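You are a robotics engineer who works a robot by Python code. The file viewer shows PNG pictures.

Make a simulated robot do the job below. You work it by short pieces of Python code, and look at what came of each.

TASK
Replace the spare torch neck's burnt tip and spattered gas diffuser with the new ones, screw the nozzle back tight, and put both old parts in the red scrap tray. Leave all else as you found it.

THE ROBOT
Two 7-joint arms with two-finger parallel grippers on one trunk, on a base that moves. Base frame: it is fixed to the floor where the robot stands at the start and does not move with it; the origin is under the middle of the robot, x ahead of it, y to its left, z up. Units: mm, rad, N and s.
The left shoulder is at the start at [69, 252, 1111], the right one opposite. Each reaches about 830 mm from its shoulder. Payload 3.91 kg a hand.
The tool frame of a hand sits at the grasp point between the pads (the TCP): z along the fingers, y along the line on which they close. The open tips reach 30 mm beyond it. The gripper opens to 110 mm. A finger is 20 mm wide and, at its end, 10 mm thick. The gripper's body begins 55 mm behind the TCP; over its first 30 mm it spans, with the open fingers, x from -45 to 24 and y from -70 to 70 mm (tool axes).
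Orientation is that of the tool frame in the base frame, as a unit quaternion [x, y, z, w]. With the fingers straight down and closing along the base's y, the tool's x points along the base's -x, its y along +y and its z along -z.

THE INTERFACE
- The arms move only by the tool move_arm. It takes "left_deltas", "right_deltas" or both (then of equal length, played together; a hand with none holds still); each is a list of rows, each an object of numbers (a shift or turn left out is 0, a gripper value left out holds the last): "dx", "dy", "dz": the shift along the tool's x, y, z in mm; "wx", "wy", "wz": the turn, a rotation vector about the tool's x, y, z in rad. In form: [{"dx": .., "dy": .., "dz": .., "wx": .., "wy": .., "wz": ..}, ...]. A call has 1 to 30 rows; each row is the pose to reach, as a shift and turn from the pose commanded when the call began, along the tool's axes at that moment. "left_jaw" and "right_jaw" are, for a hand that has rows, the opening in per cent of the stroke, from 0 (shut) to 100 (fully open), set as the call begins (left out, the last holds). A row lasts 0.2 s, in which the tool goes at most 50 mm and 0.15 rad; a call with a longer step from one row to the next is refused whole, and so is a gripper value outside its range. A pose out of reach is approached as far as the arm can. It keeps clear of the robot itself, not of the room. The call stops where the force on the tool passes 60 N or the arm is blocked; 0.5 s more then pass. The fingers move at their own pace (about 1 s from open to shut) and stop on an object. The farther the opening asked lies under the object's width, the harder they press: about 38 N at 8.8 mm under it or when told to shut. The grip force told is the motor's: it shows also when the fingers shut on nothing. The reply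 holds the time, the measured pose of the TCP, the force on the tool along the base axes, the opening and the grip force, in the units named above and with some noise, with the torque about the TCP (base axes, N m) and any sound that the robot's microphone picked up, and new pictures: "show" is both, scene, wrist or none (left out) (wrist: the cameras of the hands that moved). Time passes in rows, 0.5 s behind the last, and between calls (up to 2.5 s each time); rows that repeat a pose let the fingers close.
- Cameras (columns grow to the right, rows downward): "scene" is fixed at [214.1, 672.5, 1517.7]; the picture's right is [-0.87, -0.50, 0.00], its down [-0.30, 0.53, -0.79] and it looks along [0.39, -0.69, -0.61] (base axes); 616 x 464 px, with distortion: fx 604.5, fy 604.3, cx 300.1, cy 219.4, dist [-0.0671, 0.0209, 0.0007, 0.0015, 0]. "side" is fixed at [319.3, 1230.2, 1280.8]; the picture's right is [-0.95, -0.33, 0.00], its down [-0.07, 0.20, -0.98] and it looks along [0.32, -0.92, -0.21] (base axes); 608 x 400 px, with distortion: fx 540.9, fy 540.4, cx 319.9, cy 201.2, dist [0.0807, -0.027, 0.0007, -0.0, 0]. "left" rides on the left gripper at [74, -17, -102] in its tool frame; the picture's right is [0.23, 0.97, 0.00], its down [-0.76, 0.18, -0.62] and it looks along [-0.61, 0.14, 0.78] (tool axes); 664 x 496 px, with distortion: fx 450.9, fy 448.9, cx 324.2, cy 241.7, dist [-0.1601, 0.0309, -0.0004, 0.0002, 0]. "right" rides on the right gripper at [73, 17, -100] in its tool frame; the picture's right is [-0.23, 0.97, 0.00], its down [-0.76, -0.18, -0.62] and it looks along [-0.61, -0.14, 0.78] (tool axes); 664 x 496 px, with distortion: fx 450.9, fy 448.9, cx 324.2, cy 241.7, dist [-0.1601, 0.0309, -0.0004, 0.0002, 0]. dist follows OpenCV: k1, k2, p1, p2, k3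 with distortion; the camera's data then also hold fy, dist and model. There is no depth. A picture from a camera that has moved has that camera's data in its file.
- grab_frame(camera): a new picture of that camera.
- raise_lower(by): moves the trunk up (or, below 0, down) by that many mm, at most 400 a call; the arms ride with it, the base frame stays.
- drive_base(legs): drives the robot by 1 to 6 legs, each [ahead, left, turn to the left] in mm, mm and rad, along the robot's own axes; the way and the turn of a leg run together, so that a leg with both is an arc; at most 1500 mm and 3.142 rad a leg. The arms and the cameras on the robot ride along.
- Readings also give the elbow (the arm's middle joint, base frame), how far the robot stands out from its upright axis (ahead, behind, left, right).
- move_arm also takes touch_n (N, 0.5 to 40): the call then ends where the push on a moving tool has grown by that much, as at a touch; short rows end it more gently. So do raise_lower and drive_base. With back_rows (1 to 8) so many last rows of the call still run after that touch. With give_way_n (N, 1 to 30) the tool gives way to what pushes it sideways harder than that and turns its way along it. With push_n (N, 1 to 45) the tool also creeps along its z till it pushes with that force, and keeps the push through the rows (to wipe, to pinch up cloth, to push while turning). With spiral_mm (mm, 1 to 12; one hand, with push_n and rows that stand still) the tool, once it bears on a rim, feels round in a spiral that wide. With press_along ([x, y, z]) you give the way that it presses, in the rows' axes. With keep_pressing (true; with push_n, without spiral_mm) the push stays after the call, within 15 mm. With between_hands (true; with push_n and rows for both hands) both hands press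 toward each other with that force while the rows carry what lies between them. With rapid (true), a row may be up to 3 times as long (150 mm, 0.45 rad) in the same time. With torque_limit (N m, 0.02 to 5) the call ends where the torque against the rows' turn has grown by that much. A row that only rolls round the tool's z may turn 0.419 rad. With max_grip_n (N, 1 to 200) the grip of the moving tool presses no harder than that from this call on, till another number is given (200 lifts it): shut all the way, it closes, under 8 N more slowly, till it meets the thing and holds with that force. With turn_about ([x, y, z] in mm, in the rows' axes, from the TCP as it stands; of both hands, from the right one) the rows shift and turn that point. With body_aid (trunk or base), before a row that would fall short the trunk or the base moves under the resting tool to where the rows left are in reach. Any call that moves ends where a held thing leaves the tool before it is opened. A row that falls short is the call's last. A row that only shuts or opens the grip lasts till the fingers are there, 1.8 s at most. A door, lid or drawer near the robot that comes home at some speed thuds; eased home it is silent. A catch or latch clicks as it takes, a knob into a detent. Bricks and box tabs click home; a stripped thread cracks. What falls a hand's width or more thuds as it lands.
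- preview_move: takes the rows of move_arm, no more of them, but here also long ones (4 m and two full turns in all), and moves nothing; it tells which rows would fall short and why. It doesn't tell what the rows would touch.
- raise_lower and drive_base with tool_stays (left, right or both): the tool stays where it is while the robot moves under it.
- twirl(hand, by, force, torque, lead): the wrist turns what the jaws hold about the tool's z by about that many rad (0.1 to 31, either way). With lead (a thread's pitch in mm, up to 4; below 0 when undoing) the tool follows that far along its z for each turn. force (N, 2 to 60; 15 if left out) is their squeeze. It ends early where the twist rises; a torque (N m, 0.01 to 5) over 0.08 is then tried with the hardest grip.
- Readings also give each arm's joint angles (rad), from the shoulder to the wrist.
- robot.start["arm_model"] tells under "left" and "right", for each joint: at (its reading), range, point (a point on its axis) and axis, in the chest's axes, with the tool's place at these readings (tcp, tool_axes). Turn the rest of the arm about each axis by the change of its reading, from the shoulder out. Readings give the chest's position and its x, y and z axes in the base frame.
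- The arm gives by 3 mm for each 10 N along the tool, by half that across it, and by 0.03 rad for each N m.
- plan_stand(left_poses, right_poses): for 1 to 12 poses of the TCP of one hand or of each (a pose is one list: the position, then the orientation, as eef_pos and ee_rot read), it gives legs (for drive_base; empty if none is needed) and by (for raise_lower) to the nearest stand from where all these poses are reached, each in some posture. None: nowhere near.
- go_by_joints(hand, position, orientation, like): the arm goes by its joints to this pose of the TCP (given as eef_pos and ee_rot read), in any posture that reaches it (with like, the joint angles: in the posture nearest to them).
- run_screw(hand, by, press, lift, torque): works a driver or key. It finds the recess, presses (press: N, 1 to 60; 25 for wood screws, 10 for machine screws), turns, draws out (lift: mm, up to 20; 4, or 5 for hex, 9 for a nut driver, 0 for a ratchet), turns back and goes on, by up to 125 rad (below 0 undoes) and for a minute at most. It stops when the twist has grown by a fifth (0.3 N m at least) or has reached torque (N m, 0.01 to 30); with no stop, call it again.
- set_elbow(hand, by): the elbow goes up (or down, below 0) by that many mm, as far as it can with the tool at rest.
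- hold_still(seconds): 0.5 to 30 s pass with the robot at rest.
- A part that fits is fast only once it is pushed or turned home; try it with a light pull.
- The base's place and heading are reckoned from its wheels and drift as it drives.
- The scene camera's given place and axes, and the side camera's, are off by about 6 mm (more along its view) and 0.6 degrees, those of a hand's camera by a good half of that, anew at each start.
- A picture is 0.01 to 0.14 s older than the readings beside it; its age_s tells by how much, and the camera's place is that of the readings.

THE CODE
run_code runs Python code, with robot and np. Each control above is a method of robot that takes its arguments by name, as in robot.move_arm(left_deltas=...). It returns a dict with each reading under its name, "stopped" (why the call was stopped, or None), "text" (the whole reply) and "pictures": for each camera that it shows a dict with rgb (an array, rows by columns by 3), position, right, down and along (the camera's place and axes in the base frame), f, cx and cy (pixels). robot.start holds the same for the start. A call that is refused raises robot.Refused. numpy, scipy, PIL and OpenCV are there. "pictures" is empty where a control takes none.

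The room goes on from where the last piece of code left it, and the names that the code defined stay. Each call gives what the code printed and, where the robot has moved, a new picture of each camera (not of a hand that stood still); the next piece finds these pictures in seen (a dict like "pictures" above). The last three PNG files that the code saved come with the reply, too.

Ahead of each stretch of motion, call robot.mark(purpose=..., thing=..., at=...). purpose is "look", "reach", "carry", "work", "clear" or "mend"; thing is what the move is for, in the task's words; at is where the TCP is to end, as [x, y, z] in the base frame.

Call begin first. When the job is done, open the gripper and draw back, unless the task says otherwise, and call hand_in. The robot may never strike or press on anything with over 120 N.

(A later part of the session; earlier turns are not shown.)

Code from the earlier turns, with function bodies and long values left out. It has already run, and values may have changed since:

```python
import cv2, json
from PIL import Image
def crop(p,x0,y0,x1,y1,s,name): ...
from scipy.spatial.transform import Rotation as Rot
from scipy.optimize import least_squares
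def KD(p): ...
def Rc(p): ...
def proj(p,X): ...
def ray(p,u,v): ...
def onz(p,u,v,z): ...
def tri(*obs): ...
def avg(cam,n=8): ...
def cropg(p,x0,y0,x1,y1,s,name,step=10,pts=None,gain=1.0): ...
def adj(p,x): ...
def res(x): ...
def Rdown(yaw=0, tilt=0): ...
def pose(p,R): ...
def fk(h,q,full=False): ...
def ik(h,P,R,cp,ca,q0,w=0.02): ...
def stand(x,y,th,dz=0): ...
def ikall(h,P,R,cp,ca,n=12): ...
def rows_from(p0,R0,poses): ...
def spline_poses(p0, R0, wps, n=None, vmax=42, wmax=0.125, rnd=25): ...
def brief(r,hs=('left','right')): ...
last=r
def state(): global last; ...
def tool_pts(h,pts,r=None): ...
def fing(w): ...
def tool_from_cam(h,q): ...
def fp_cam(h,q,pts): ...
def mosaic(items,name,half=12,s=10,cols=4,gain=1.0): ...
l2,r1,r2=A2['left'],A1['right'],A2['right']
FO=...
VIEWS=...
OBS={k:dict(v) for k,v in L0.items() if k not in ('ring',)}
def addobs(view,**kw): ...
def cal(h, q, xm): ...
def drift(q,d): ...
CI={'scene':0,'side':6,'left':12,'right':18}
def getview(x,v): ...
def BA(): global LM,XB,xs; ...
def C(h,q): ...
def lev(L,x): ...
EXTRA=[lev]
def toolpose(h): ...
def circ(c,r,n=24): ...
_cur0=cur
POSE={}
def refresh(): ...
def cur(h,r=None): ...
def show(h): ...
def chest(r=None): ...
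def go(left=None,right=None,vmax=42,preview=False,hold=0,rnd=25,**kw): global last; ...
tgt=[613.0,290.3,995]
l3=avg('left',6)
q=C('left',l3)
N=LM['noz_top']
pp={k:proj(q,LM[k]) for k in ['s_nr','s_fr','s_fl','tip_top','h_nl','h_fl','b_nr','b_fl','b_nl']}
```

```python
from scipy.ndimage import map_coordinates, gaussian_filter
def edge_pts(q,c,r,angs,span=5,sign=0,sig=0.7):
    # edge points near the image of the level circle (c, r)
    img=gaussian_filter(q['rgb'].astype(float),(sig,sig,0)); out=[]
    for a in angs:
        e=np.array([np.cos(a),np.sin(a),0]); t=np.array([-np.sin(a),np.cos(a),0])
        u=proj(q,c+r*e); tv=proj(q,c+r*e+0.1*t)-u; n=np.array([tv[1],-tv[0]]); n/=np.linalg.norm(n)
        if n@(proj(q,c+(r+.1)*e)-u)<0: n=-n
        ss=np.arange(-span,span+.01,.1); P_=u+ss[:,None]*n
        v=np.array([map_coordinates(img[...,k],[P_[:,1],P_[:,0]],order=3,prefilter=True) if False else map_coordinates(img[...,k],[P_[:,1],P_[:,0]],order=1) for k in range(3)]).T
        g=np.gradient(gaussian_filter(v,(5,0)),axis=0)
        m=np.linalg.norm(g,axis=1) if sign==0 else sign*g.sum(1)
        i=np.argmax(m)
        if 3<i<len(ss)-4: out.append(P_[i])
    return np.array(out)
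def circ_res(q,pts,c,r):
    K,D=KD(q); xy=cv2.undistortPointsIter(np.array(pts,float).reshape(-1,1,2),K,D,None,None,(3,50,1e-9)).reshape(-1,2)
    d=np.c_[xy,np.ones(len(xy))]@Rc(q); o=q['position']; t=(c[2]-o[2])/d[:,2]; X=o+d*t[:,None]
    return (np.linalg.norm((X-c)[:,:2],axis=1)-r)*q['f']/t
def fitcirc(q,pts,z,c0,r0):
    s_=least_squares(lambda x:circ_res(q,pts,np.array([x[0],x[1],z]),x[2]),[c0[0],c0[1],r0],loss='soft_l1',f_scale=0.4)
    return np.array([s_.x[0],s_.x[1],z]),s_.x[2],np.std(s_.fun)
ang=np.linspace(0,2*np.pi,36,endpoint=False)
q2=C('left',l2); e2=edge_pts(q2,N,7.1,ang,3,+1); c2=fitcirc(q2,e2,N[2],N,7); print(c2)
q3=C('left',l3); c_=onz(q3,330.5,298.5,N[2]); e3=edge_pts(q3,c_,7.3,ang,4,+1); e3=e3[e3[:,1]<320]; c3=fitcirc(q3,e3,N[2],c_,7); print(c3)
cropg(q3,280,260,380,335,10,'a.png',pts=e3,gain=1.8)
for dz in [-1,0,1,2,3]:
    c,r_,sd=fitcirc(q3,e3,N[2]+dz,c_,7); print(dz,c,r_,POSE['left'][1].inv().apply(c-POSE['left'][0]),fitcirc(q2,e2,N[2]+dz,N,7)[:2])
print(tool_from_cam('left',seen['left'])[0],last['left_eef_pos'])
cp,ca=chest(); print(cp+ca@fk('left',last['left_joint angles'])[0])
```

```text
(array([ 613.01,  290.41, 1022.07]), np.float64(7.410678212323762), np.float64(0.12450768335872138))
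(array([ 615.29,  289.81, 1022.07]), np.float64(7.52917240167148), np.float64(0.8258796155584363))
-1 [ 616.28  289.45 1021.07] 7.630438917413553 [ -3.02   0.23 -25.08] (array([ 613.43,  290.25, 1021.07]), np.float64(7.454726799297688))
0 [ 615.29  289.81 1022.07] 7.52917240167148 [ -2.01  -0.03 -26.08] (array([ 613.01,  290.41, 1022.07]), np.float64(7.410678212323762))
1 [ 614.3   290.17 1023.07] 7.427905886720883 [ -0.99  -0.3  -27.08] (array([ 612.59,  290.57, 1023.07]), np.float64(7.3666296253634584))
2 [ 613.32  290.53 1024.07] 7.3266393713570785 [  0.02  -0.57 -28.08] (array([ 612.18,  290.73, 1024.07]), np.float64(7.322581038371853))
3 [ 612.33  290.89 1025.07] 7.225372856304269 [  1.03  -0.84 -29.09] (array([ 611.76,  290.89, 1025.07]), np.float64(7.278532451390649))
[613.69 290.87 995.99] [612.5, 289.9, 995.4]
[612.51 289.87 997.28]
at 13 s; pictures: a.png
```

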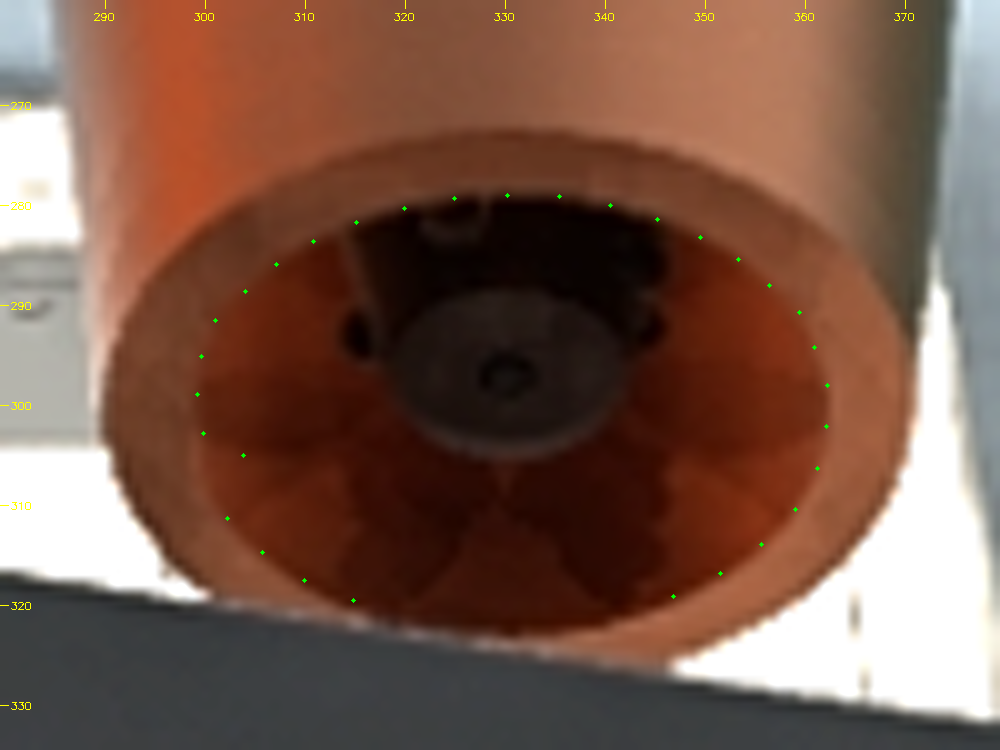

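```python
VIEWS['l3']=('left',l3,1)
addobs('l3',s_nr=(240.3,21.5),s_fr=(282.1,129.2),s_fl=(437.7,86.2),tip_top=(47,230.2),h_nl=(139.4,149.4),h_fl=(170.6,202))
FO.append(('left',l3,39.6,(1,-1),(271.8,137.4))); FO.append(('left',l3,39.6,(1,1),(397.3,164.6))); FO.append(('left',l3,39.6,(-1,1),(379.7,210)))
del OBS['noz_top']['l2']
CIRC=[('l2','noz_top',e2,'r_in',0.6),('l3','noz_top',e3,'r_in',1.0)]
RAD={'r_in':7.4}
def BA(verbose=True):
    global XB,LM,VC,RADS
    nm=list(OBS); vs=[v for v in VIEWS if VIEWS[v][0] in('left','right')]; rn=list(RAD)
    o1=30+3*len(nm); o2=o1+6*len(vs)
    x0=np.r_[XB[:30],np.concatenate([LM[k] if k in LM else tri(*[(C(VIEWS[v][0],VIEWS[v][1]),*uv[:2]) for v,uv in OBS[k].items()])[0] for k in nm]),np.zeros(6*len(vs)),[RAD[k] for k in rn]]
    def views(x):
        V={v:getview(x,v) for v in VIEWS}
        for i,v in enumerate(vs):
            e=x[o1+6*i:o1+6*i+6]; tp=tool_from_cam(VIEWS[v][0],VIEWS[v][1])[0]; Re=Rot.from_rotvec(e[3:]).as_matrix(); o=dict(V[v])
            o['position']=tp+Re@(o['position']-tp)+e[:3]; o['right'],o['down'],o['along']=Rc(o)@Re.T; V[v]=o
        return V
    def res(x,rep=False):
        r=[]
        for c,i in CI.items():
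            f=1 if c in('scene','side') else .6
            r+=list(x[i:i+3]/(np.array([4,4,10])*f))+list(x[i+3:i+6]/(0.007*f))
        r+=list(x[24:27]/[5,5,0.01])+list(x[27:30]/[0.7,1,0.5])
        r+=list((x[o1:o2].reshape(-1,6)/[.6,.6,.6,.002,.002,.002]).ravel())
        V=views(x); L={k:x[30+3*j:33+3*j] for j,k in enumerate(nm)}
        for k in nm:
            for v,uv in OBS[k].items():
                e=proj(V[v],L[k])-uv[:2]; r+=list(e/(uv[2] if len(uv)>2 else 0.4))
                if rep and np.abs(e).max()>1: print(k,v,e)
        for v,k,pts,rk,sg in CIRC: r+=list(circ_res(V[v],pts,L[k],x[o2+rn.index(rk)])/sg)
        for h,q,w,(sx,sy),uv in FO:
            p,R=tool_from_cam(h,q); X=p+R.apply([sx*(10+x[27]),sy*(w+x[28])/2,30+x[29]])
            e=proj(cal(h,q,x[CI[h]:CI[h]+6]),X)-uv; r+=list(e/(0.8 if sx>0 else 1.5))
            if rep and np.abs(e).max()>1: print('fing',h,w,sx,sy,e)
        for f in EXTRA: r+=list(f(L,x))
        return np.array(r)
    s_=least_squares(res,x0,x_scale='jac',loss='soft_l1',f_scale=2,max_nfev=25); XB=s_.x; res(XB,True)
    Cv=np.linalg.inv(s_.jac.T@s_.jac); sd=np.sqrt(np.diag(Cv)); VC=views(XB); RADS=dict(zip(rn,XB[o2:]))
    print('cost',s_.cost); print(XB[12:24].reshape(2,6)*[1,1,1,57.3,57.3,57.3]); print('finger',XB[27:30],RADS)
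    LM={k:XB[30+3*j:33+3*j] for j,k in enumerate(nm)}
    for j,k in enumerate(nm):
        if verbose is True or k in verbose: print(k,LM[k],'+-',sd[30+3*j:33+3*j])
    for i,v in enumerate(vs): print(v,XB[o1+6*i:o1+6*i+6]*[1,1,1,1000,1000,1000])
def intool(v,X):
    h,q,_=VIEWS[v]; c=C(h,q); Y=c['position']+Rc(c).T@(Rc(VC[v])@(X-VC[v]['position'])); p,R=tool_from_cam(h,q); return R.inv().apply(Y-p)
BA(['noz_top','tip_top','dif_top','hole','s_fr'])
print(intool('l3',LM['noz_top']),intool('l3',LM['noz_top']-[0,0,45]))
```

```text
fing right 33 -1 -1 [-0.22  2.23]
fing left 39.6 1 -1 [1.18 0.61]
cost 40.15745014953379
[[-2.72 -0.84 -0.19 -0.09  0.22  0.01]
 [-1.81  2.27 -9.62  0.12 -0.03 -0.11]]
finger [-0.54  1.71  0.09] {'r_in': np.float64(7.406813104154785)}
s_fr [644.73 247.66 830.47] +- [0.81 0.54 1.44]
noz_top [ 613.15  290.29 1023.46] +- [0.64 0.43 1.1 ]
tip_top [636.89  72.44 862.67] +- [0.8  0.66 1.3 ]
dif_top [631.33  -5.86 853.26] +- [0.88 0.83 1.42]
hole [628.39 -37.09 833.2 ] +- [0.92 0.93 1.38]
left [-0.21 -0.07 -0.06  0.39  0.69 -0.03]
right [ 0.21  0.13 -0.09  0.79  0.22 -0.93]
r1 [ 0.07  1.15 -0.01  1.35 -0.53  0.6 ]
r2 [-0.21 -0.23  0.01 -1.57  0.74 -0.19]
l2 [ 0.64 -0.27  0.6  -0.27 -0.54  0.49]
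l3 [-0.46 -0.34 -0.44  0.14 -0.61  0.01]
[ -0.18  -0.31 -27.91] [-0.02 -0.21 17.09]
at 13 s; pictures: none, as the robot has not moved
```

```python
robot.mark(purpose='work',thing='nozzle',at=[613,290.3,998])
r=robot.twirl(hand='left',by=-6.3,force=30,torque=2.0,lead=-2.0); last=r; brief(r,['left']); refresh(); show('left')
```

```text
t 45.5 stopped: None
left [612.9 289.4 996.9] yaw -0.630 z [0.009, -0.005, -1.0] F [0.2, -0.3, -0.2] T [-0.02, -0.03, -0.01] w 40.3 g 0.1 q [ 2.11  0.21 -1.38  1.94  1.67 -1.74  1.11] el [632.4, 592.7, 1132.6]
fingers rolled: -6.301
strokes: 4
left cam-pose [612.78 290.85 996.34] yaw -0.631 z [0.0089, -0.0038, -1.0]
at 46 s; pictures: scene, side
```

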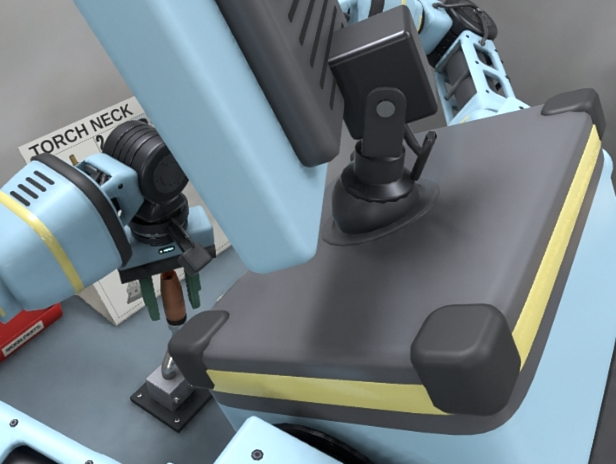

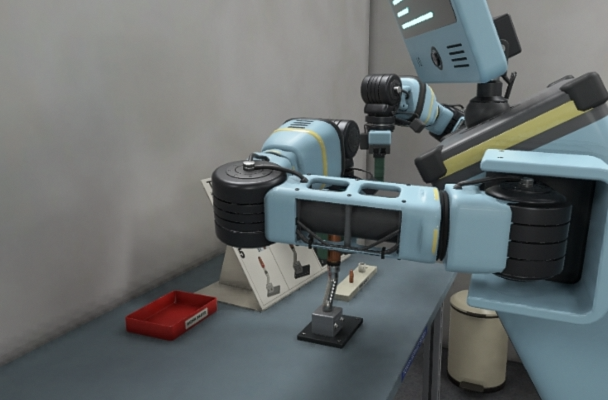

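```python
l4=avg('left',6)
a=np.hstack([l3['rgb'][90:340,240:420],l4['rgb'][90:340,240:420]])
Image.fromarray(cv2.resize(a,None,fx=4,fy=4,interpolation=cv2.INTER_CUBIC)).save('a.png')
print(r['text'])
```

```text
clock: 45.5
left_eef_pos: [612.9, 289.4, 996.9]
left_ee_rot: [0.31, 0.951, -0.001, 0.005]
left_contact_force: [0.2, -0.3, -0.2]
left_mean force: [-0.02, 0.02, 0.01]
left_torque: [-0.02, -0.03, -0.01]
left_gripper_width: 40.3
left_finger_force: 0.1
left_joint angles: [2.11, 0.215, -1.377, 1.939, 1.669, -1.744, 1.11]
left_elbow: [632.4, 592.7, 1132.6]
right_eef_pos: [588.3, 19.9, 1080.9]
right_ee_rot: [-0.098, 0.995, 0.001, 0.0]
right_contact_force: [-0.3, -0.5, -1.0]
right_mean force: [-0.19, -0.13, -0.06]
right_torque: [0.02, 0.01, -0.02]
right_gripper_width: 32.4
right_finger_force: 0.0
right_joint angles: [2.393, 1.129, -1.367, 2.248, -1.141, 1.855, -2.149]
right_elbow: [454.0, -239.5, 1172.3]
trunk travel left (down, up): [-376.0, 138.0]
robot x, y, heading: [228.9, 300.4, -0.008]
stands out: [461.0, 299.0, 356.0, 608.0]
chest position: [280.8, 301.4, 1122.3]
chest axes: [[0.8762, -0.0057, -0.4818], [0.0065, 1.0, 0.0], [0.4818, -0.0031, 0.8763]]
fingers rolled: -6.301
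strokes: 4
at 46 s; pictures: a.png
```

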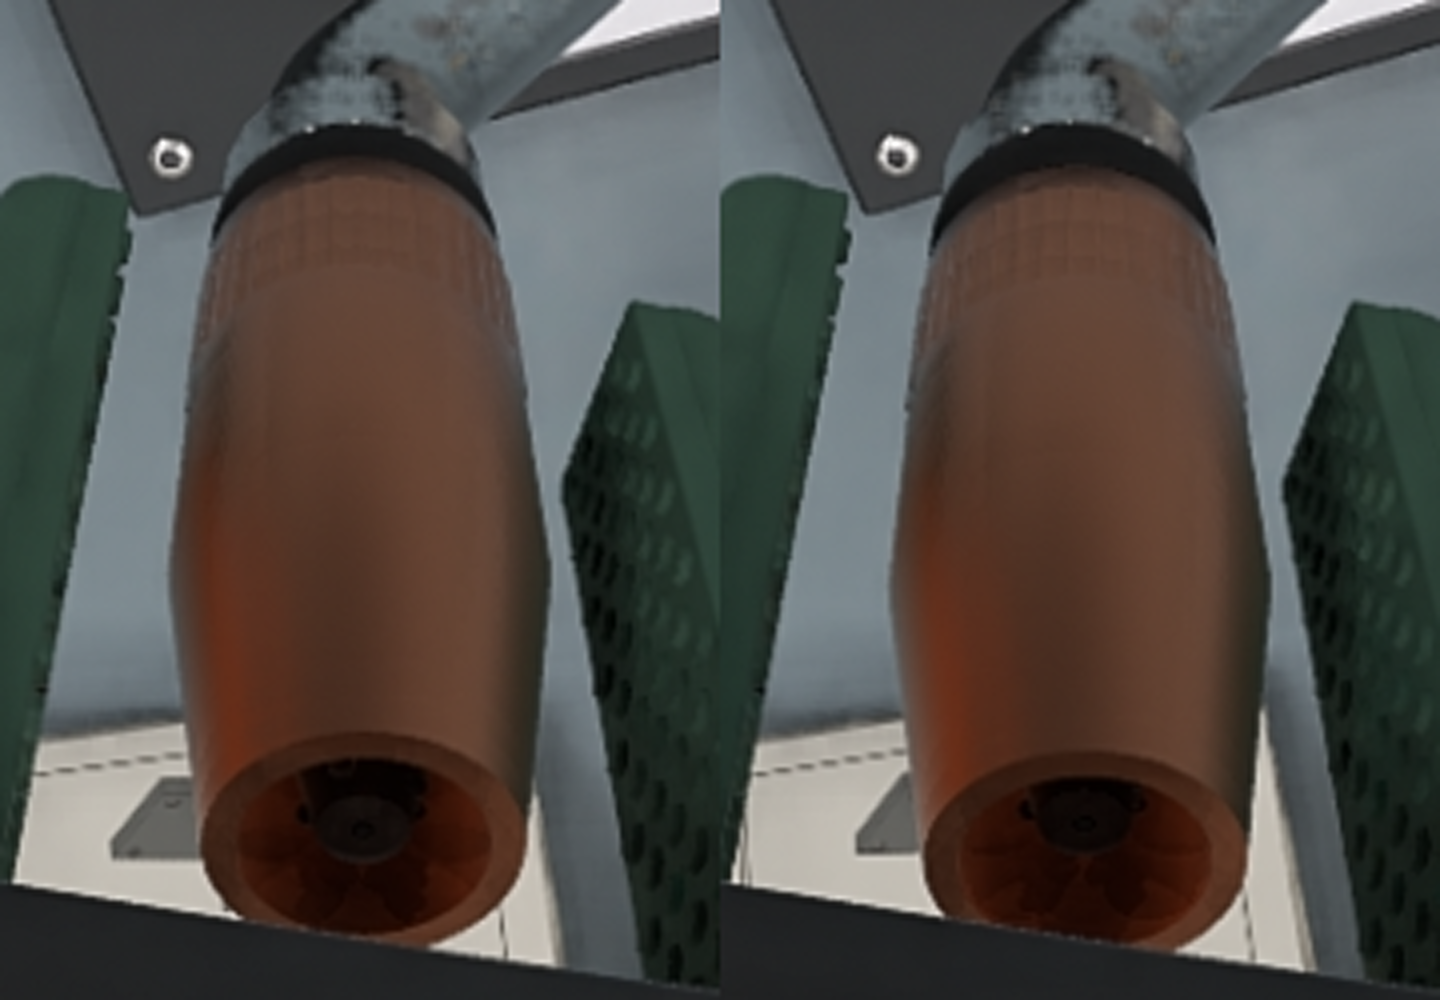

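```python
robot.mark(purpose='work',thing='nozzle',at=[613,290.3,1004])
r=robot.twirl(hand='left',by=-31,force=20,torque=2.0,lead=-2.0); last=r; brief(r,['left']); refresh(); show('left')
l5=avg('left',6); Image.fromarray(l5['rgb']).save('a.png')
```

```text
t 121.8 stopped: None
left [ 612.4  290.  1002.1] yaw -1.003 z [0.002, -0.008, -1.0] F [-0.6, 0.0, 0.7] T [0.0, 0.0, -0.04] w 40.3 g 0.1 q [ 1.99  0.18 -1.24  1.93  1.59 -1.89  0.74] el [632.6, 581.8, 1093.0]
fingers rolled: -15.341
strokes: 8
left cam-pose [ 612.61  290.57 1003.15] yaw -1.004 z [0.0039, -0.0062, -1.0]
at 122 s; pictures: scene, left, side, a.png
```

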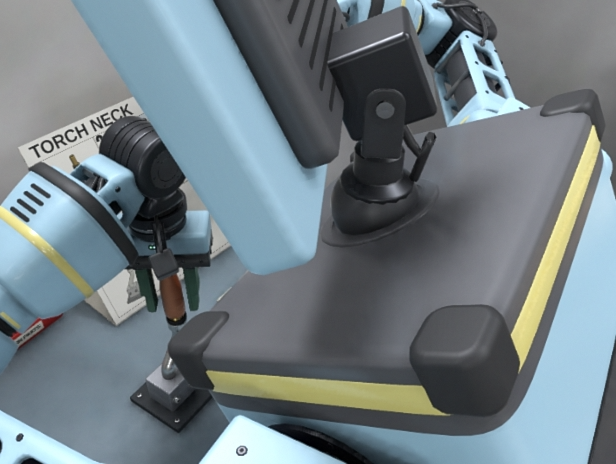

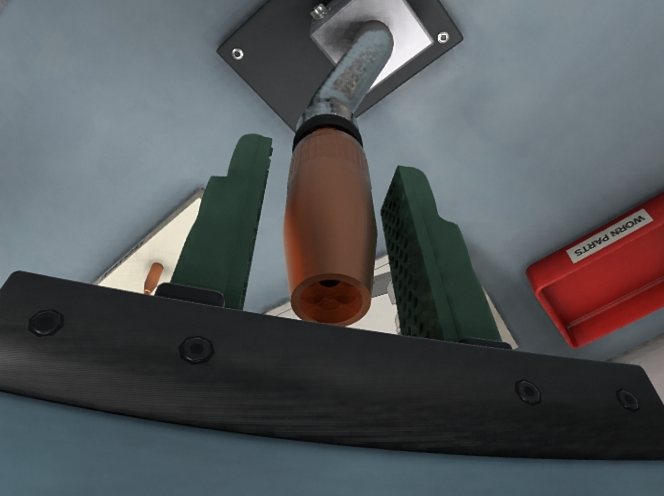

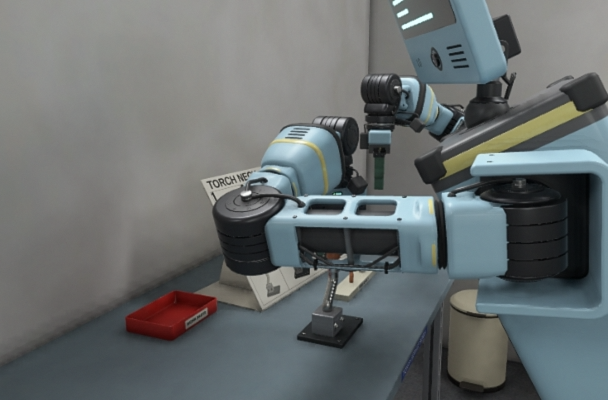

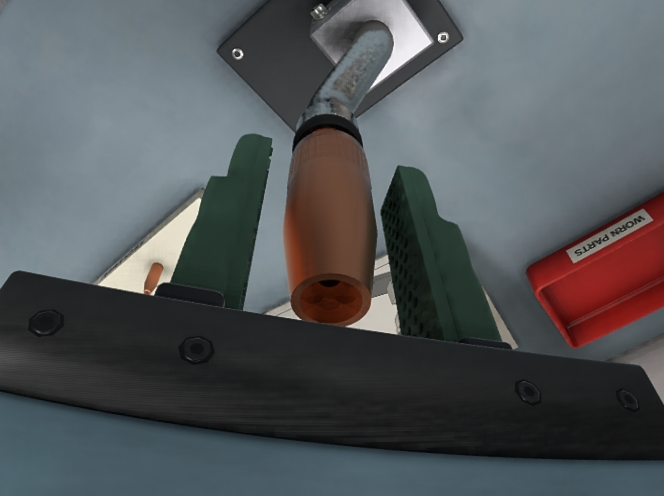

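```python
robot.mark(purpose='work',thing='nozzle',at=[613,290.3,1008])
r=robot.twirl(hand='left',by=-31,force=20,torque=2.0,lead=-2.0); last=r; brief(r,['left']); refresh(); show('left')
```

```text
t 141.2 stopped: it has come off its thread and is still held
left [ 614.   289.1 1008.3] yaw 0.920 z [0.003, -0.005, -1.0] F [0.0, 0.0, -0.6] T [-0.03, -0.01, 0.0] w 25.5 g 18.0 q [ 2.05  0.19 -1.28  1.92  1.65 -1.84  2.67] el [633.9, 589.1, 1116.4]
fingers rolled: -5.061
strokes: 3
stopped: it has come off its thread and is still held
left cam-pose [ 613.7   290.59 1008.85] yaw 0.919 z [0.0024, -0.0062, -1.0]
at 141 s; pictures: scene, left, side
```

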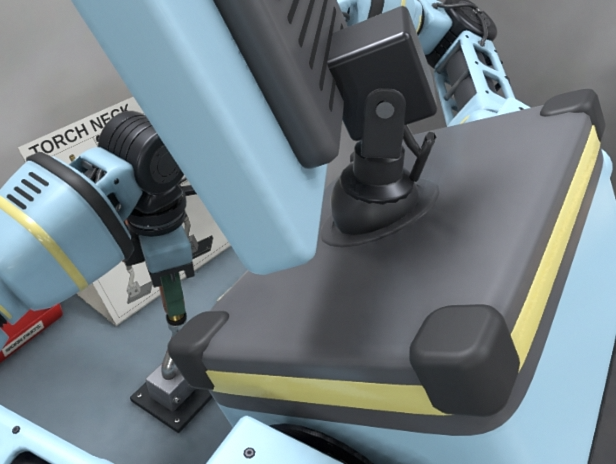

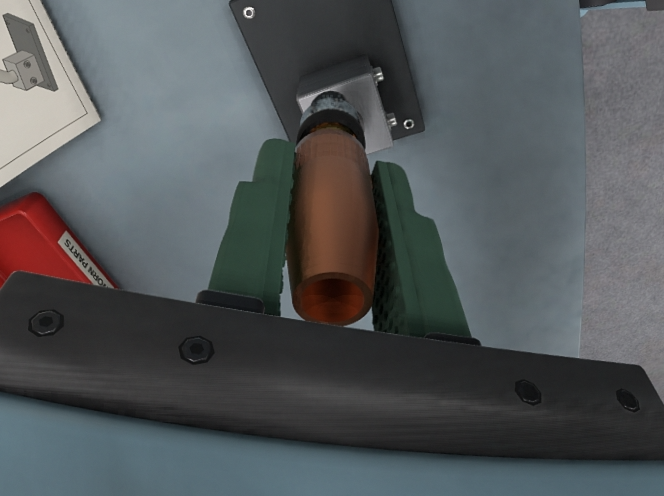

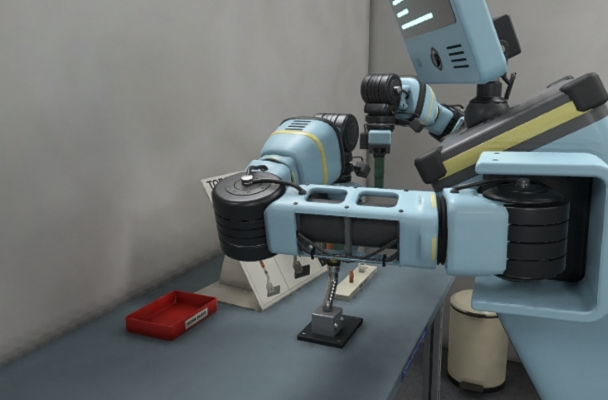

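```python
l6=avg('left',6); NOZ_OFF=POSE['left']
tgt=[613.3,290.2,1085]
robot.mark(purpose='carry',thing='nozzle',at=tgt)
go(left=[(tgt,Rdown(0.92))],vmax=15)
```

```text
t 143.1 stopped: None
left [ 611.4  289.3 1085.5] yaw 0.920 z [0.004, 0.002, -1.0] F [-1.2, -0.8, -1.5] T [-0.03, -0.02, 0.0] w 25.4 g 37.5 q [ 2.4   0.22 -1.41  1.83  1.94 -1.7   2.59] el [611.9, 593.3, 1226.3]
left joints allow a turn about the tool's z of: [5.585, -0.698]
left cam-pose [ 611.3   289.76 1086.28] yaw 0.920 z [0.0022, 0.0001, -1.0]
at 143 s; pictures: scene, left, side
```

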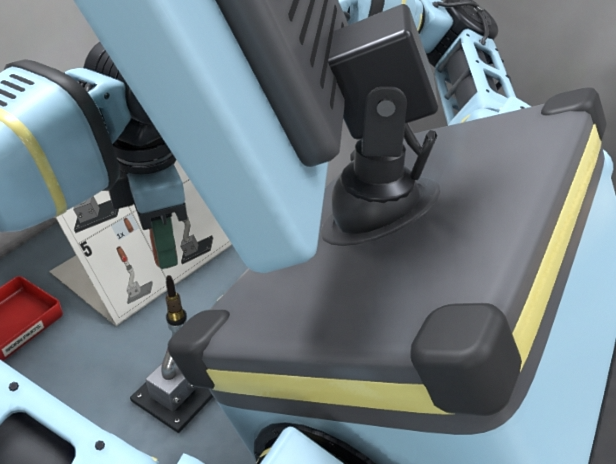

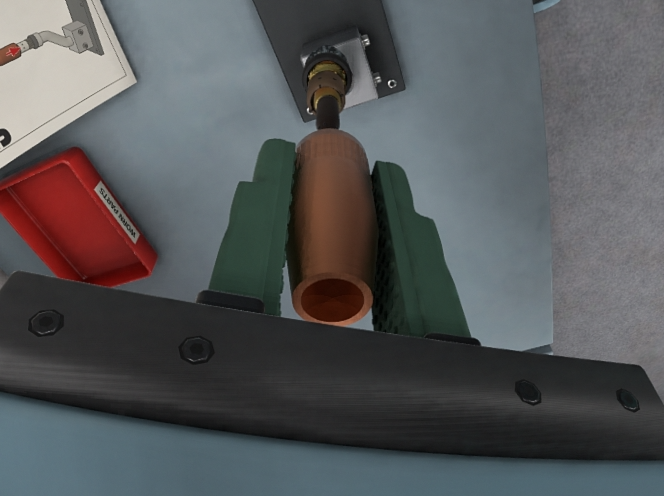

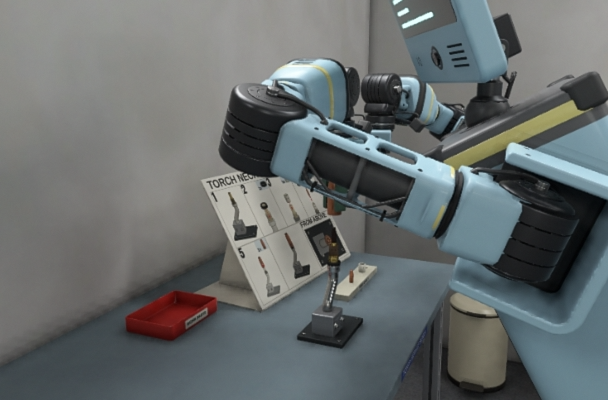

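```python
l7=avg('left',6); sc7=avg('scene',8); sd7=avg('side',8)
AX=LM['noz_top'][:2].copy()
def ticks(q,zs,r=0): return proj(q,np.array([[AX[0],AX[1],z] for z in zs]))
def fixed(c,q): 
    o=dict(VC[c]); o['rgb']=q['rgb']; return o
zs=np.arange(950,1031,10)
cropg(l7,285,20,375,140,8,'a.png',gain=1.5)
q=fixed('scene',sc7); cropg(q,150,265,200,335,14,'b.png',pts=ticks(q,zs),gain=1.3)
q=fixed('side',sd7); cropg(q,315,215,355,280,14,'c.png',pts=ticks(q,zs),gain=1.5)
```

```text
at 143 s; pictures: a.png, b.png, c.png
```

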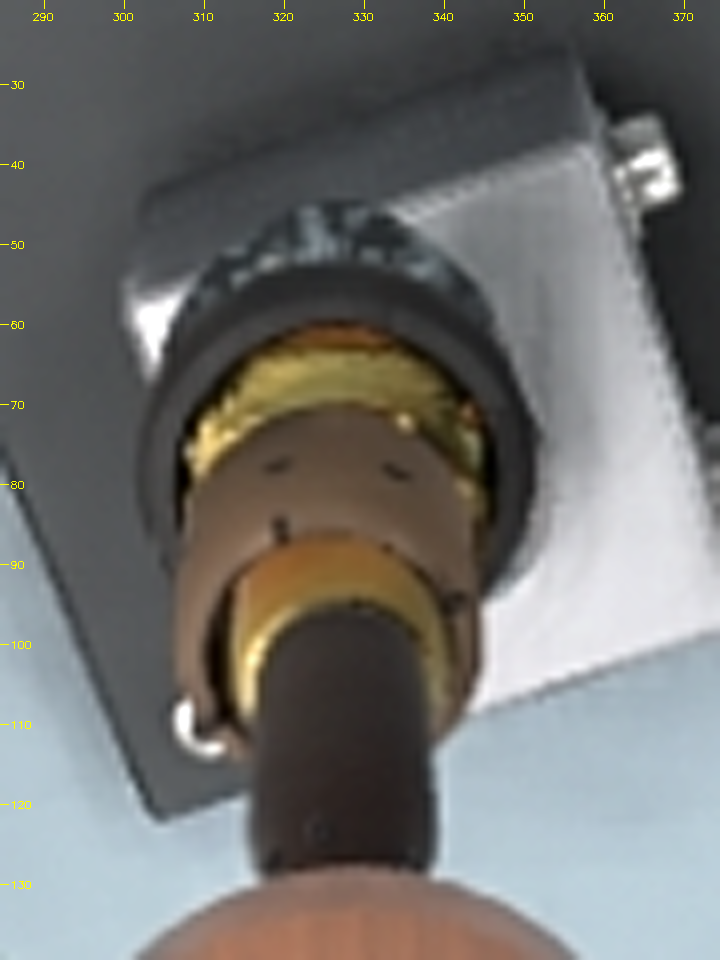

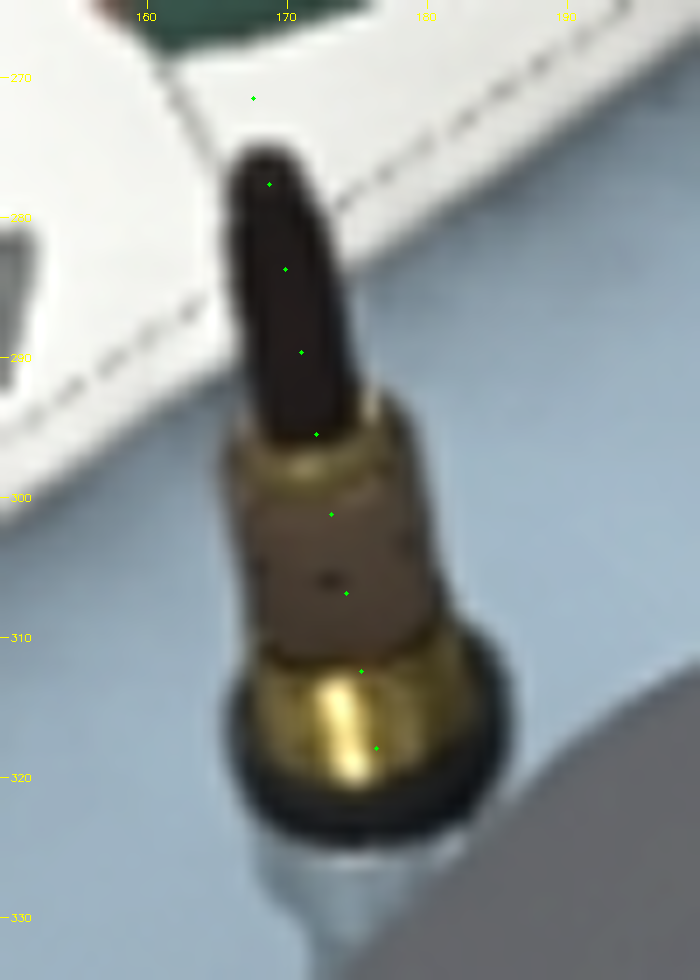

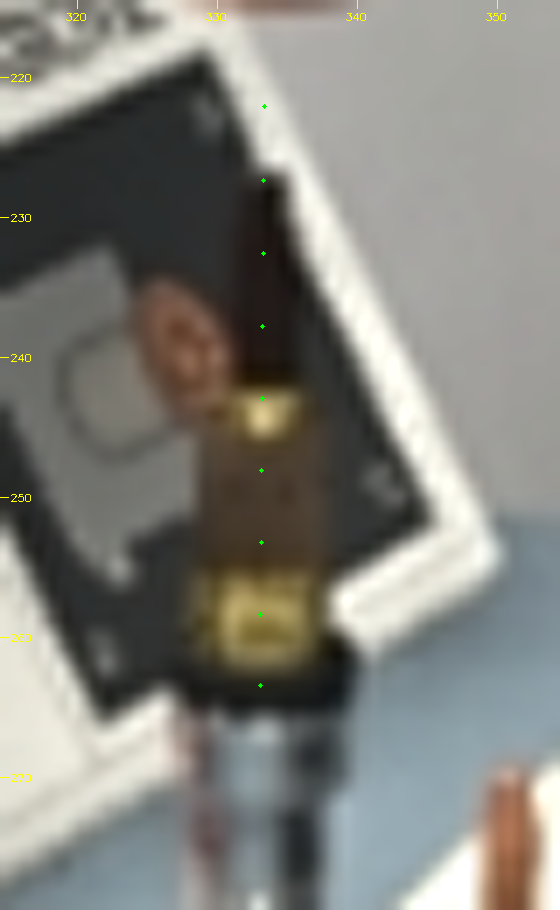

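```python
wl=[([640,600,1120],Rdown(0.92))]; wr=[([612,288,1075],Rdown(-0.2))]
go(left=wl,right=wr,preview=True)
robot.mark(purpose='reach',thing='burnt tip',at=wr[-1][0])
go(left=wl,right=wr,right_jaw=22,vmax=36)
```

```text
10 every row is in reach
t 145.9 stopped: None
left [ 640.1  599.9 1117.5] yaw 0.920 z [0.004, 0.002, -1.0] F [0.2, 0.8, -1.5] T [0.03, 0.0, 0.02] w 25.4 g 37.3 q [ 2.5   1.07 -1.44  2.01  1.99 -1.93  1.96] el [473.1, 828.6, 1189.4]
right [ 613.1  288.4 1074.3] yaw -0.196 z [0.0, 0.002, -1.0] F [0.8, 0.3, 0.4] T [0.01, -0.02, -0.02] w 24.0 g 0.1 q [ 2.45  0.29 -1.49  1.89 -1.17  1.63 -1.32] el [602.8, -15.7, 1231.1]
left joints allow a turn about the tool's z of: [4.887, -1.047]
right joints allow a turn about the tool's z of: [4.538, -1.745]
left cam-pose [ 641.89  600.59 1118.96] yaw 0.918 z [0.0025, 0.0011, -1.0]
right cam-pose [ 612.33  288.18 1073.74] yaw -0.198 z [-0.0014, 0.002, -1.0]
at 146 s; pictures: scene, right, left, side
```

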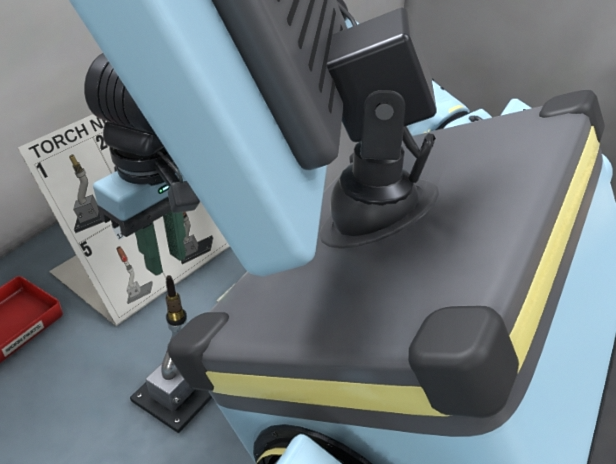

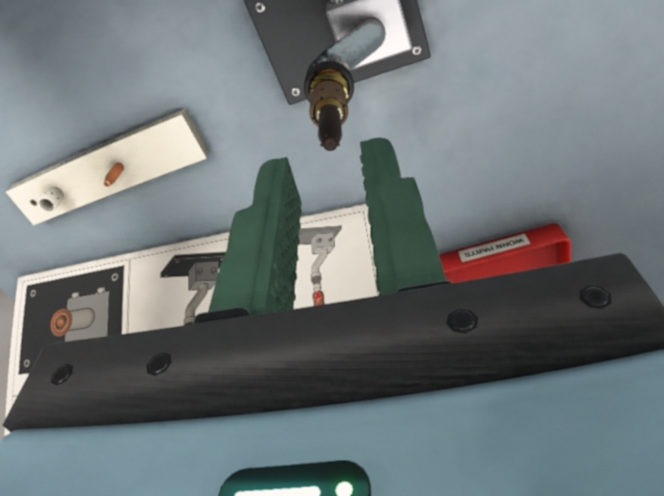

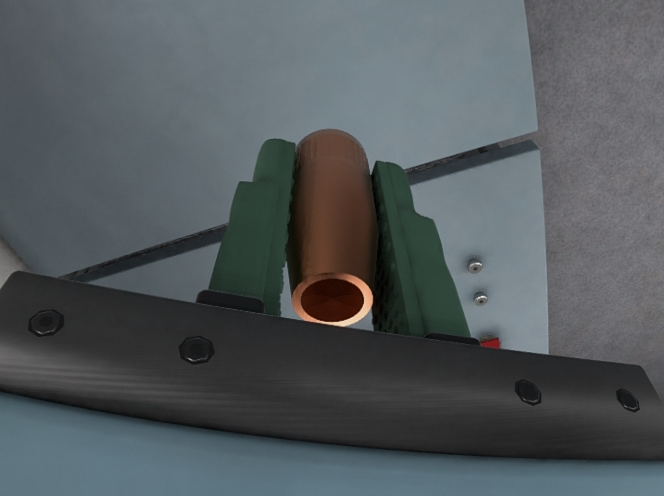

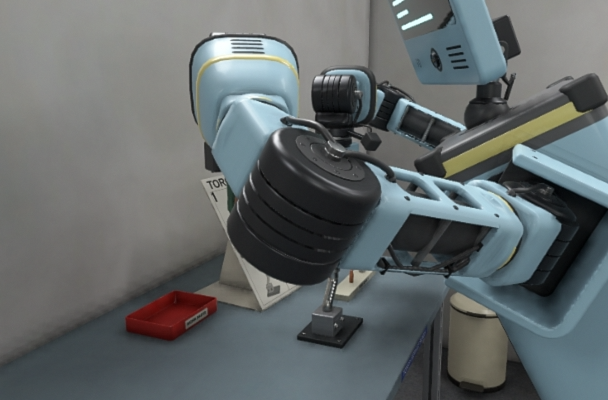

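```python
r3=avg('right',6); q=C('right',r3)
def P3(z): return np.array([AX[0],AX[1],z])
cropg(q,290,50,400,175,8,'a.png',gain=1.6,pts=proj(q,np.r_[circ(P3(955.5),13,12),circ(P3(988),8.7,12),[P3(1022)]]))
pp={k:proj(q,LM[k]) for k in ['s_nr','s_fr','s_fl','tip_top','h_nl','h_fl','h_fr','h_nr','dif_top','hole']}
mosaic([(r3,*uv) for uv in pp.values()]+[(r3,287,157),(r3,360.5,141.5)],'b.png'); print(pp)
```

```text
{'s_nr': array([261.61,   6.93]), 's_fr': array([296.81,  91.75]), 's_fl': array([418.01,  50.19]), 'tip_top': array([107.86, 183.93]), 'h_nl': array([182.87, 114.28]), 'h_fl': array([207.94, 158.47]), 'h_fr': array([ 34.39, 226.  ]), 'h_nr': array([  6.14, 192.27]), 'dif_top': array([ 47.34, 205.33]), 'hole': array([ 34.02, 203.03])}
at 146 s; pictures: a.png, b.png
```

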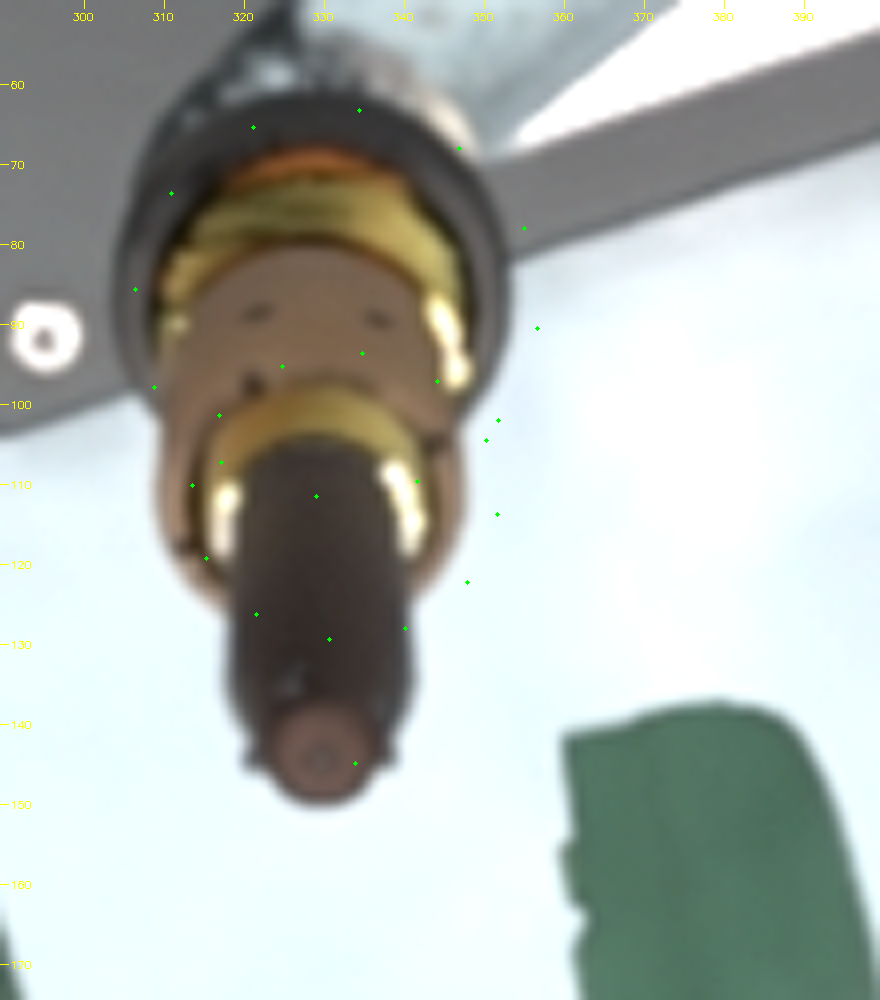

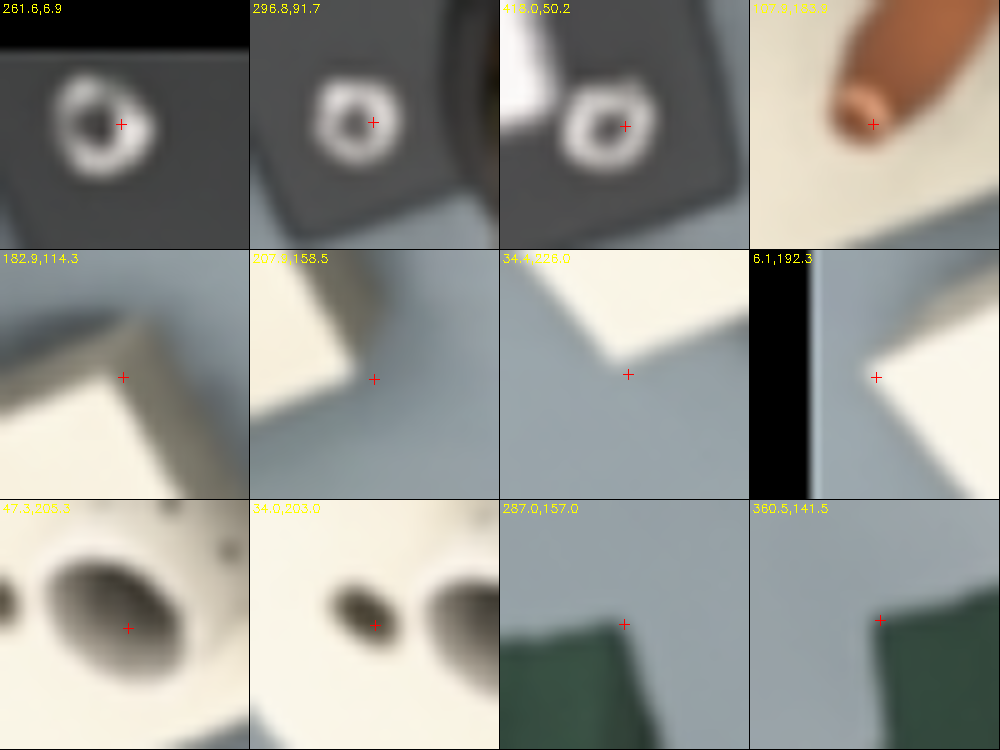

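```python
VIEWS['r3']=('right',r3,1)
addobs('r3',s_nr=(259.3,7),s_fr=(295.1,91.7),s_fl=(416.3,50.4),tip_top=(106.8,183.3),h_nl=(181.2,113.6),h_fl=(206.3,158),h_fr=(33.1,225.2),h_nr=(4.8,191.5),dif_top=(46.2,204.6),hole=(32.9,202.2),otip=(329.6,144))
addobs('l2',otip=(320.6,126.5)); addobs('l3',otip=(330.2,297.2)); addobs('r1',otip=(340,70,0.8)); addobs('scene',otip=(168.6,276.5,0.7)); addobs('side',otip=(333.6,226.8,0.7))
FO+= [('right',r3,24.2,(1,-1),(286.2,156.8)),('right',r3,24.2,(1,1),(359.6,141.3))]
EXTRA=[lev,lambda L,x:(L['otip']-L['noz_top'])[:2]/0.15]
import inspect
def BA(verbose=True):
    global XB,LM,VC,RADS,BIAS
    nm=list(OBS); vs=[v for v in VIEWS if VIEWS[v][0] in('left','right')]; rn=list(RAD)
    o1=30+3*len(nm); o2=o1+6*len(vs)
    x0=np.r_[XB[:30],np.concatenate([LM[k] if k in LM else tri(*[(C(VIEWS[v][0],VIEWS[v][1]),*uv[:2]) for v,uv in OBS[k].items()])[0] for k in nm]),np.zeros(6*len(vs)),[RAD[k] for k in rn],0,0,0]
    def views(x):
        V={v:getview(x,v) for v in VIEWS}
        for i,v in enumerate(vs):
            e=x[o1+6*i:o1+6*i+6]; tp=TP[v]; Re=Rot.from_rotvec(e[3:]).as_matrix(); o=dict(V[v])
            o['position']=tp+Re@(o['position']-tp)+e[:3]+(x[-3:] if VIEWS[v][0]=='left' else 0); o['right'],o['down'],o['along']=Rc(o)@Re.T; V[v]=o
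        return V
    TP={v:tool_from_cam(VIEWS[v][0],VIEWS[v][1])[0] for v in vs}
    def res(x,rep=False):
        r=[]
        for c,i in CI.items():
            f=1 if c in('scene','side') else .6
            r+=list(x[i:i+3]/(np.array([4,4,10])*f))+list(x[i+3:i+6]/(0.007*f))
        r+=list(x[24:27]/[5,5,0.01])+list(x[27:30]/[0.7,1,0.5])+list(x[-3:]/1.0)
        r+=list((x[o1:o2].reshape(-1,6)/[.6,.6,.6,.002,.002,.002]).ravel())
        V=views(x); L={k:x[30+3*j:33+3*j] for j,k in enumerate(nm)}
        for v in V:
            ks=[k for k in nm if v in OBS[k]]
            if not ks: continue
            e=np.atleast_2d(proj(V[v],np.array([L[k] for k in ks])))-np.array([OBS[k][v][:2] for k in ks])
            r+=list((e/np.array([[OBS[k][v][2] if len(OBS[k][v])>2 else 0.4] for k in ks])).ravel())
            if rep:
                for k,ee in zip(ks,e):
                    if np.abs(ee).max()>1: print(k,v,ee)
        for v,k,pts,rk,sg in CIRC: r+=list(circ_res(V[v],pts,L[k],x[o2+rn.index(rk)])/sg)
        for h,q,w,(sx,sy),uv in FO:
            p,R=tool_from_cam(h,q); X=p+R.apply([sx*(10+x[27]),sy*(w+x[28])/2,30+x[29]])
            e=proj(cal(h,q,x[CI[h]:CI[h]+6]),X)-uv; r+=list(e/(0.8 if sx>0 else 1.5))
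            if rep and np.abs(e).max()>1: print('fing',h,w,sx,sy,e)
        for f in EXTRA: r+=list(f(L,x))
        return np.array(r)
    s_=least_squares(res,x0,x_scale='jac',loss='soft_l1',f_scale=2,max_nfev=15); XB=s_.x; res(XB,True)
    Cv=np.linalg.inv(s_.jac.T@s_.jac); sd=np.sqrt(np.diag(Cv)); VC=views(XB); RADS=dict(zip(rn,XB[o2:])); BIAS=XB[-3:]
    print('cost',s_.cost); print(XB[12:24].reshape(2,6)*[1,1,1,57.3,57.3,57.3]); print('finger',XB[27:30],RADS,'left bias',BIAS)
    LM={k:XB[30+3*j:33+3*j] for j,k in enumerate(nm)}
    for j,k in enumerate(nm):
        if verbose is True or k in verbose: print(k,LM[k],'+-',sd[30+3*j:33+3*j])
    for i,v in enumerate(vs): print(v,XB[o1+6*i:o1+6*i+6]*[1,1,1,1000,1000,1000])
BA(['noz_top','otip','tip_top','dif_top','hole','s_fr'])
print(intool('r3',LM['otip']),intool('r3',LM['otip']-[0,0,20]))
```

```text
fing right 33 -1 -1 [-0.19  2.27]
fing left 39.6 1 -1 [1.2  0.64]
cost 43.46846363881299
[[-2.69 -0.9  -0.1  -0.11  0.21  0.01]
 [-1.65  2.3  -9.55  0.14 -0.08 -0.14]]
finger [-0.55  1.65  0.09] {'r_in': np.float64(7.390397249259396)} left bias [-0.34 -1.23  0.02]
s_fr [644.22 246.67 831.03] +- [0.82 0.57 1.43]
noz_top [ 612.64  289.26 1023.63] +- [0.63 0.46 1.14]
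tip_top [636.39  71.9  863.14] +- [0.8  0.65 1.31]
dif_top [630.78  -6.28 853.81] +- [0.87 0.81 1.39]
hole [627.8  -37.46 833.82] +- [0.91 0.9  1.39]
otip [ 612.57  289.22 1022.15] +- [0.63 0.46 1.16]
left [-0.2  -0.04 -0.06  0.48  0.69  0.13]
right [ 0.22  0.11 -0.12  0.86  0.22 -1.34]
r1 [-0.09  0.4  -0.35  1.45 -0.68  0.39]
r2 [-0.39 -0.41  0.07 -1.89  1.09 -0.63]
l2 [ 0.56 -0.13  0.51 -0.19 -0.64  0.33]
l3 [-0.46 -0.21 -0.43  0.07 -0.52 -0.02]
r3 [ 0.39  0.37  0.37 -0.33 -0.02  1.25]
[ 0.2   0.55 51.96] [ 0.16  0.52 71.96]
at 146 s; pictures: none, as the robot has not moved
```

```python
def rel(h,d,w=(0,0,0),n=4,hold=0,**kw):
    global last
    u=np.arange(1,n+1)/n; a=0.3
    sp=np.where(u<a,u*u/(2*a),np.where(u<1-a,u-a/2,1-a-(1-u)**2/(2*a)))/(1-a) if n>2 else u
    rows=[dict(dx=float(d[0]*x),dy=float(d[1]*x),dz=float(d[2]*x),wx=float(w[0]*x),wy=float(w[1]*x),wz=float(w[2]*x)) for x in sp]
    rows+=[rows[-1]]*hold
    r=robot.move_arm(**{h+'_deltas':rows},**kw); last=r; brief(r,[h]); refresh(); show(h); return r
robot.mark(purpose='reach',thing='burnt tip',at=[612.6,289.2,1027])
rel('right',[0.2,0.5,47],n=5,right_jaw=17)
r4=avg('right',6); q=C('right',r4)
cropg(q,270,100,400,250,7,'a.png',gain=1.6,pts=proj(q,np.array([LM['otip']])))
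```

```text
t 147.4 stopped: None
right [ 612.3  290.4 1028.3] yaw -0.196 z [0.0, 0.002, -1.0] F [0.6, -0.6, 0.5] T [-0.01, -0.02, 0.02] w 18.7 g 0.0 q [ 2.37  0.29 -1.55  1.95 -1.26  1.56 -1.29] el [611.7, -20.6, 1210.8]
right joints allow a turn about the tool's z of: [4.538, -1.745]
right cam-pose [ 612.25  289.94 1028.97] yaw -0.196 z [-0.0028, 0.0015, -1.0]
at 147 s; pictures: scene, right, side, a.png
```

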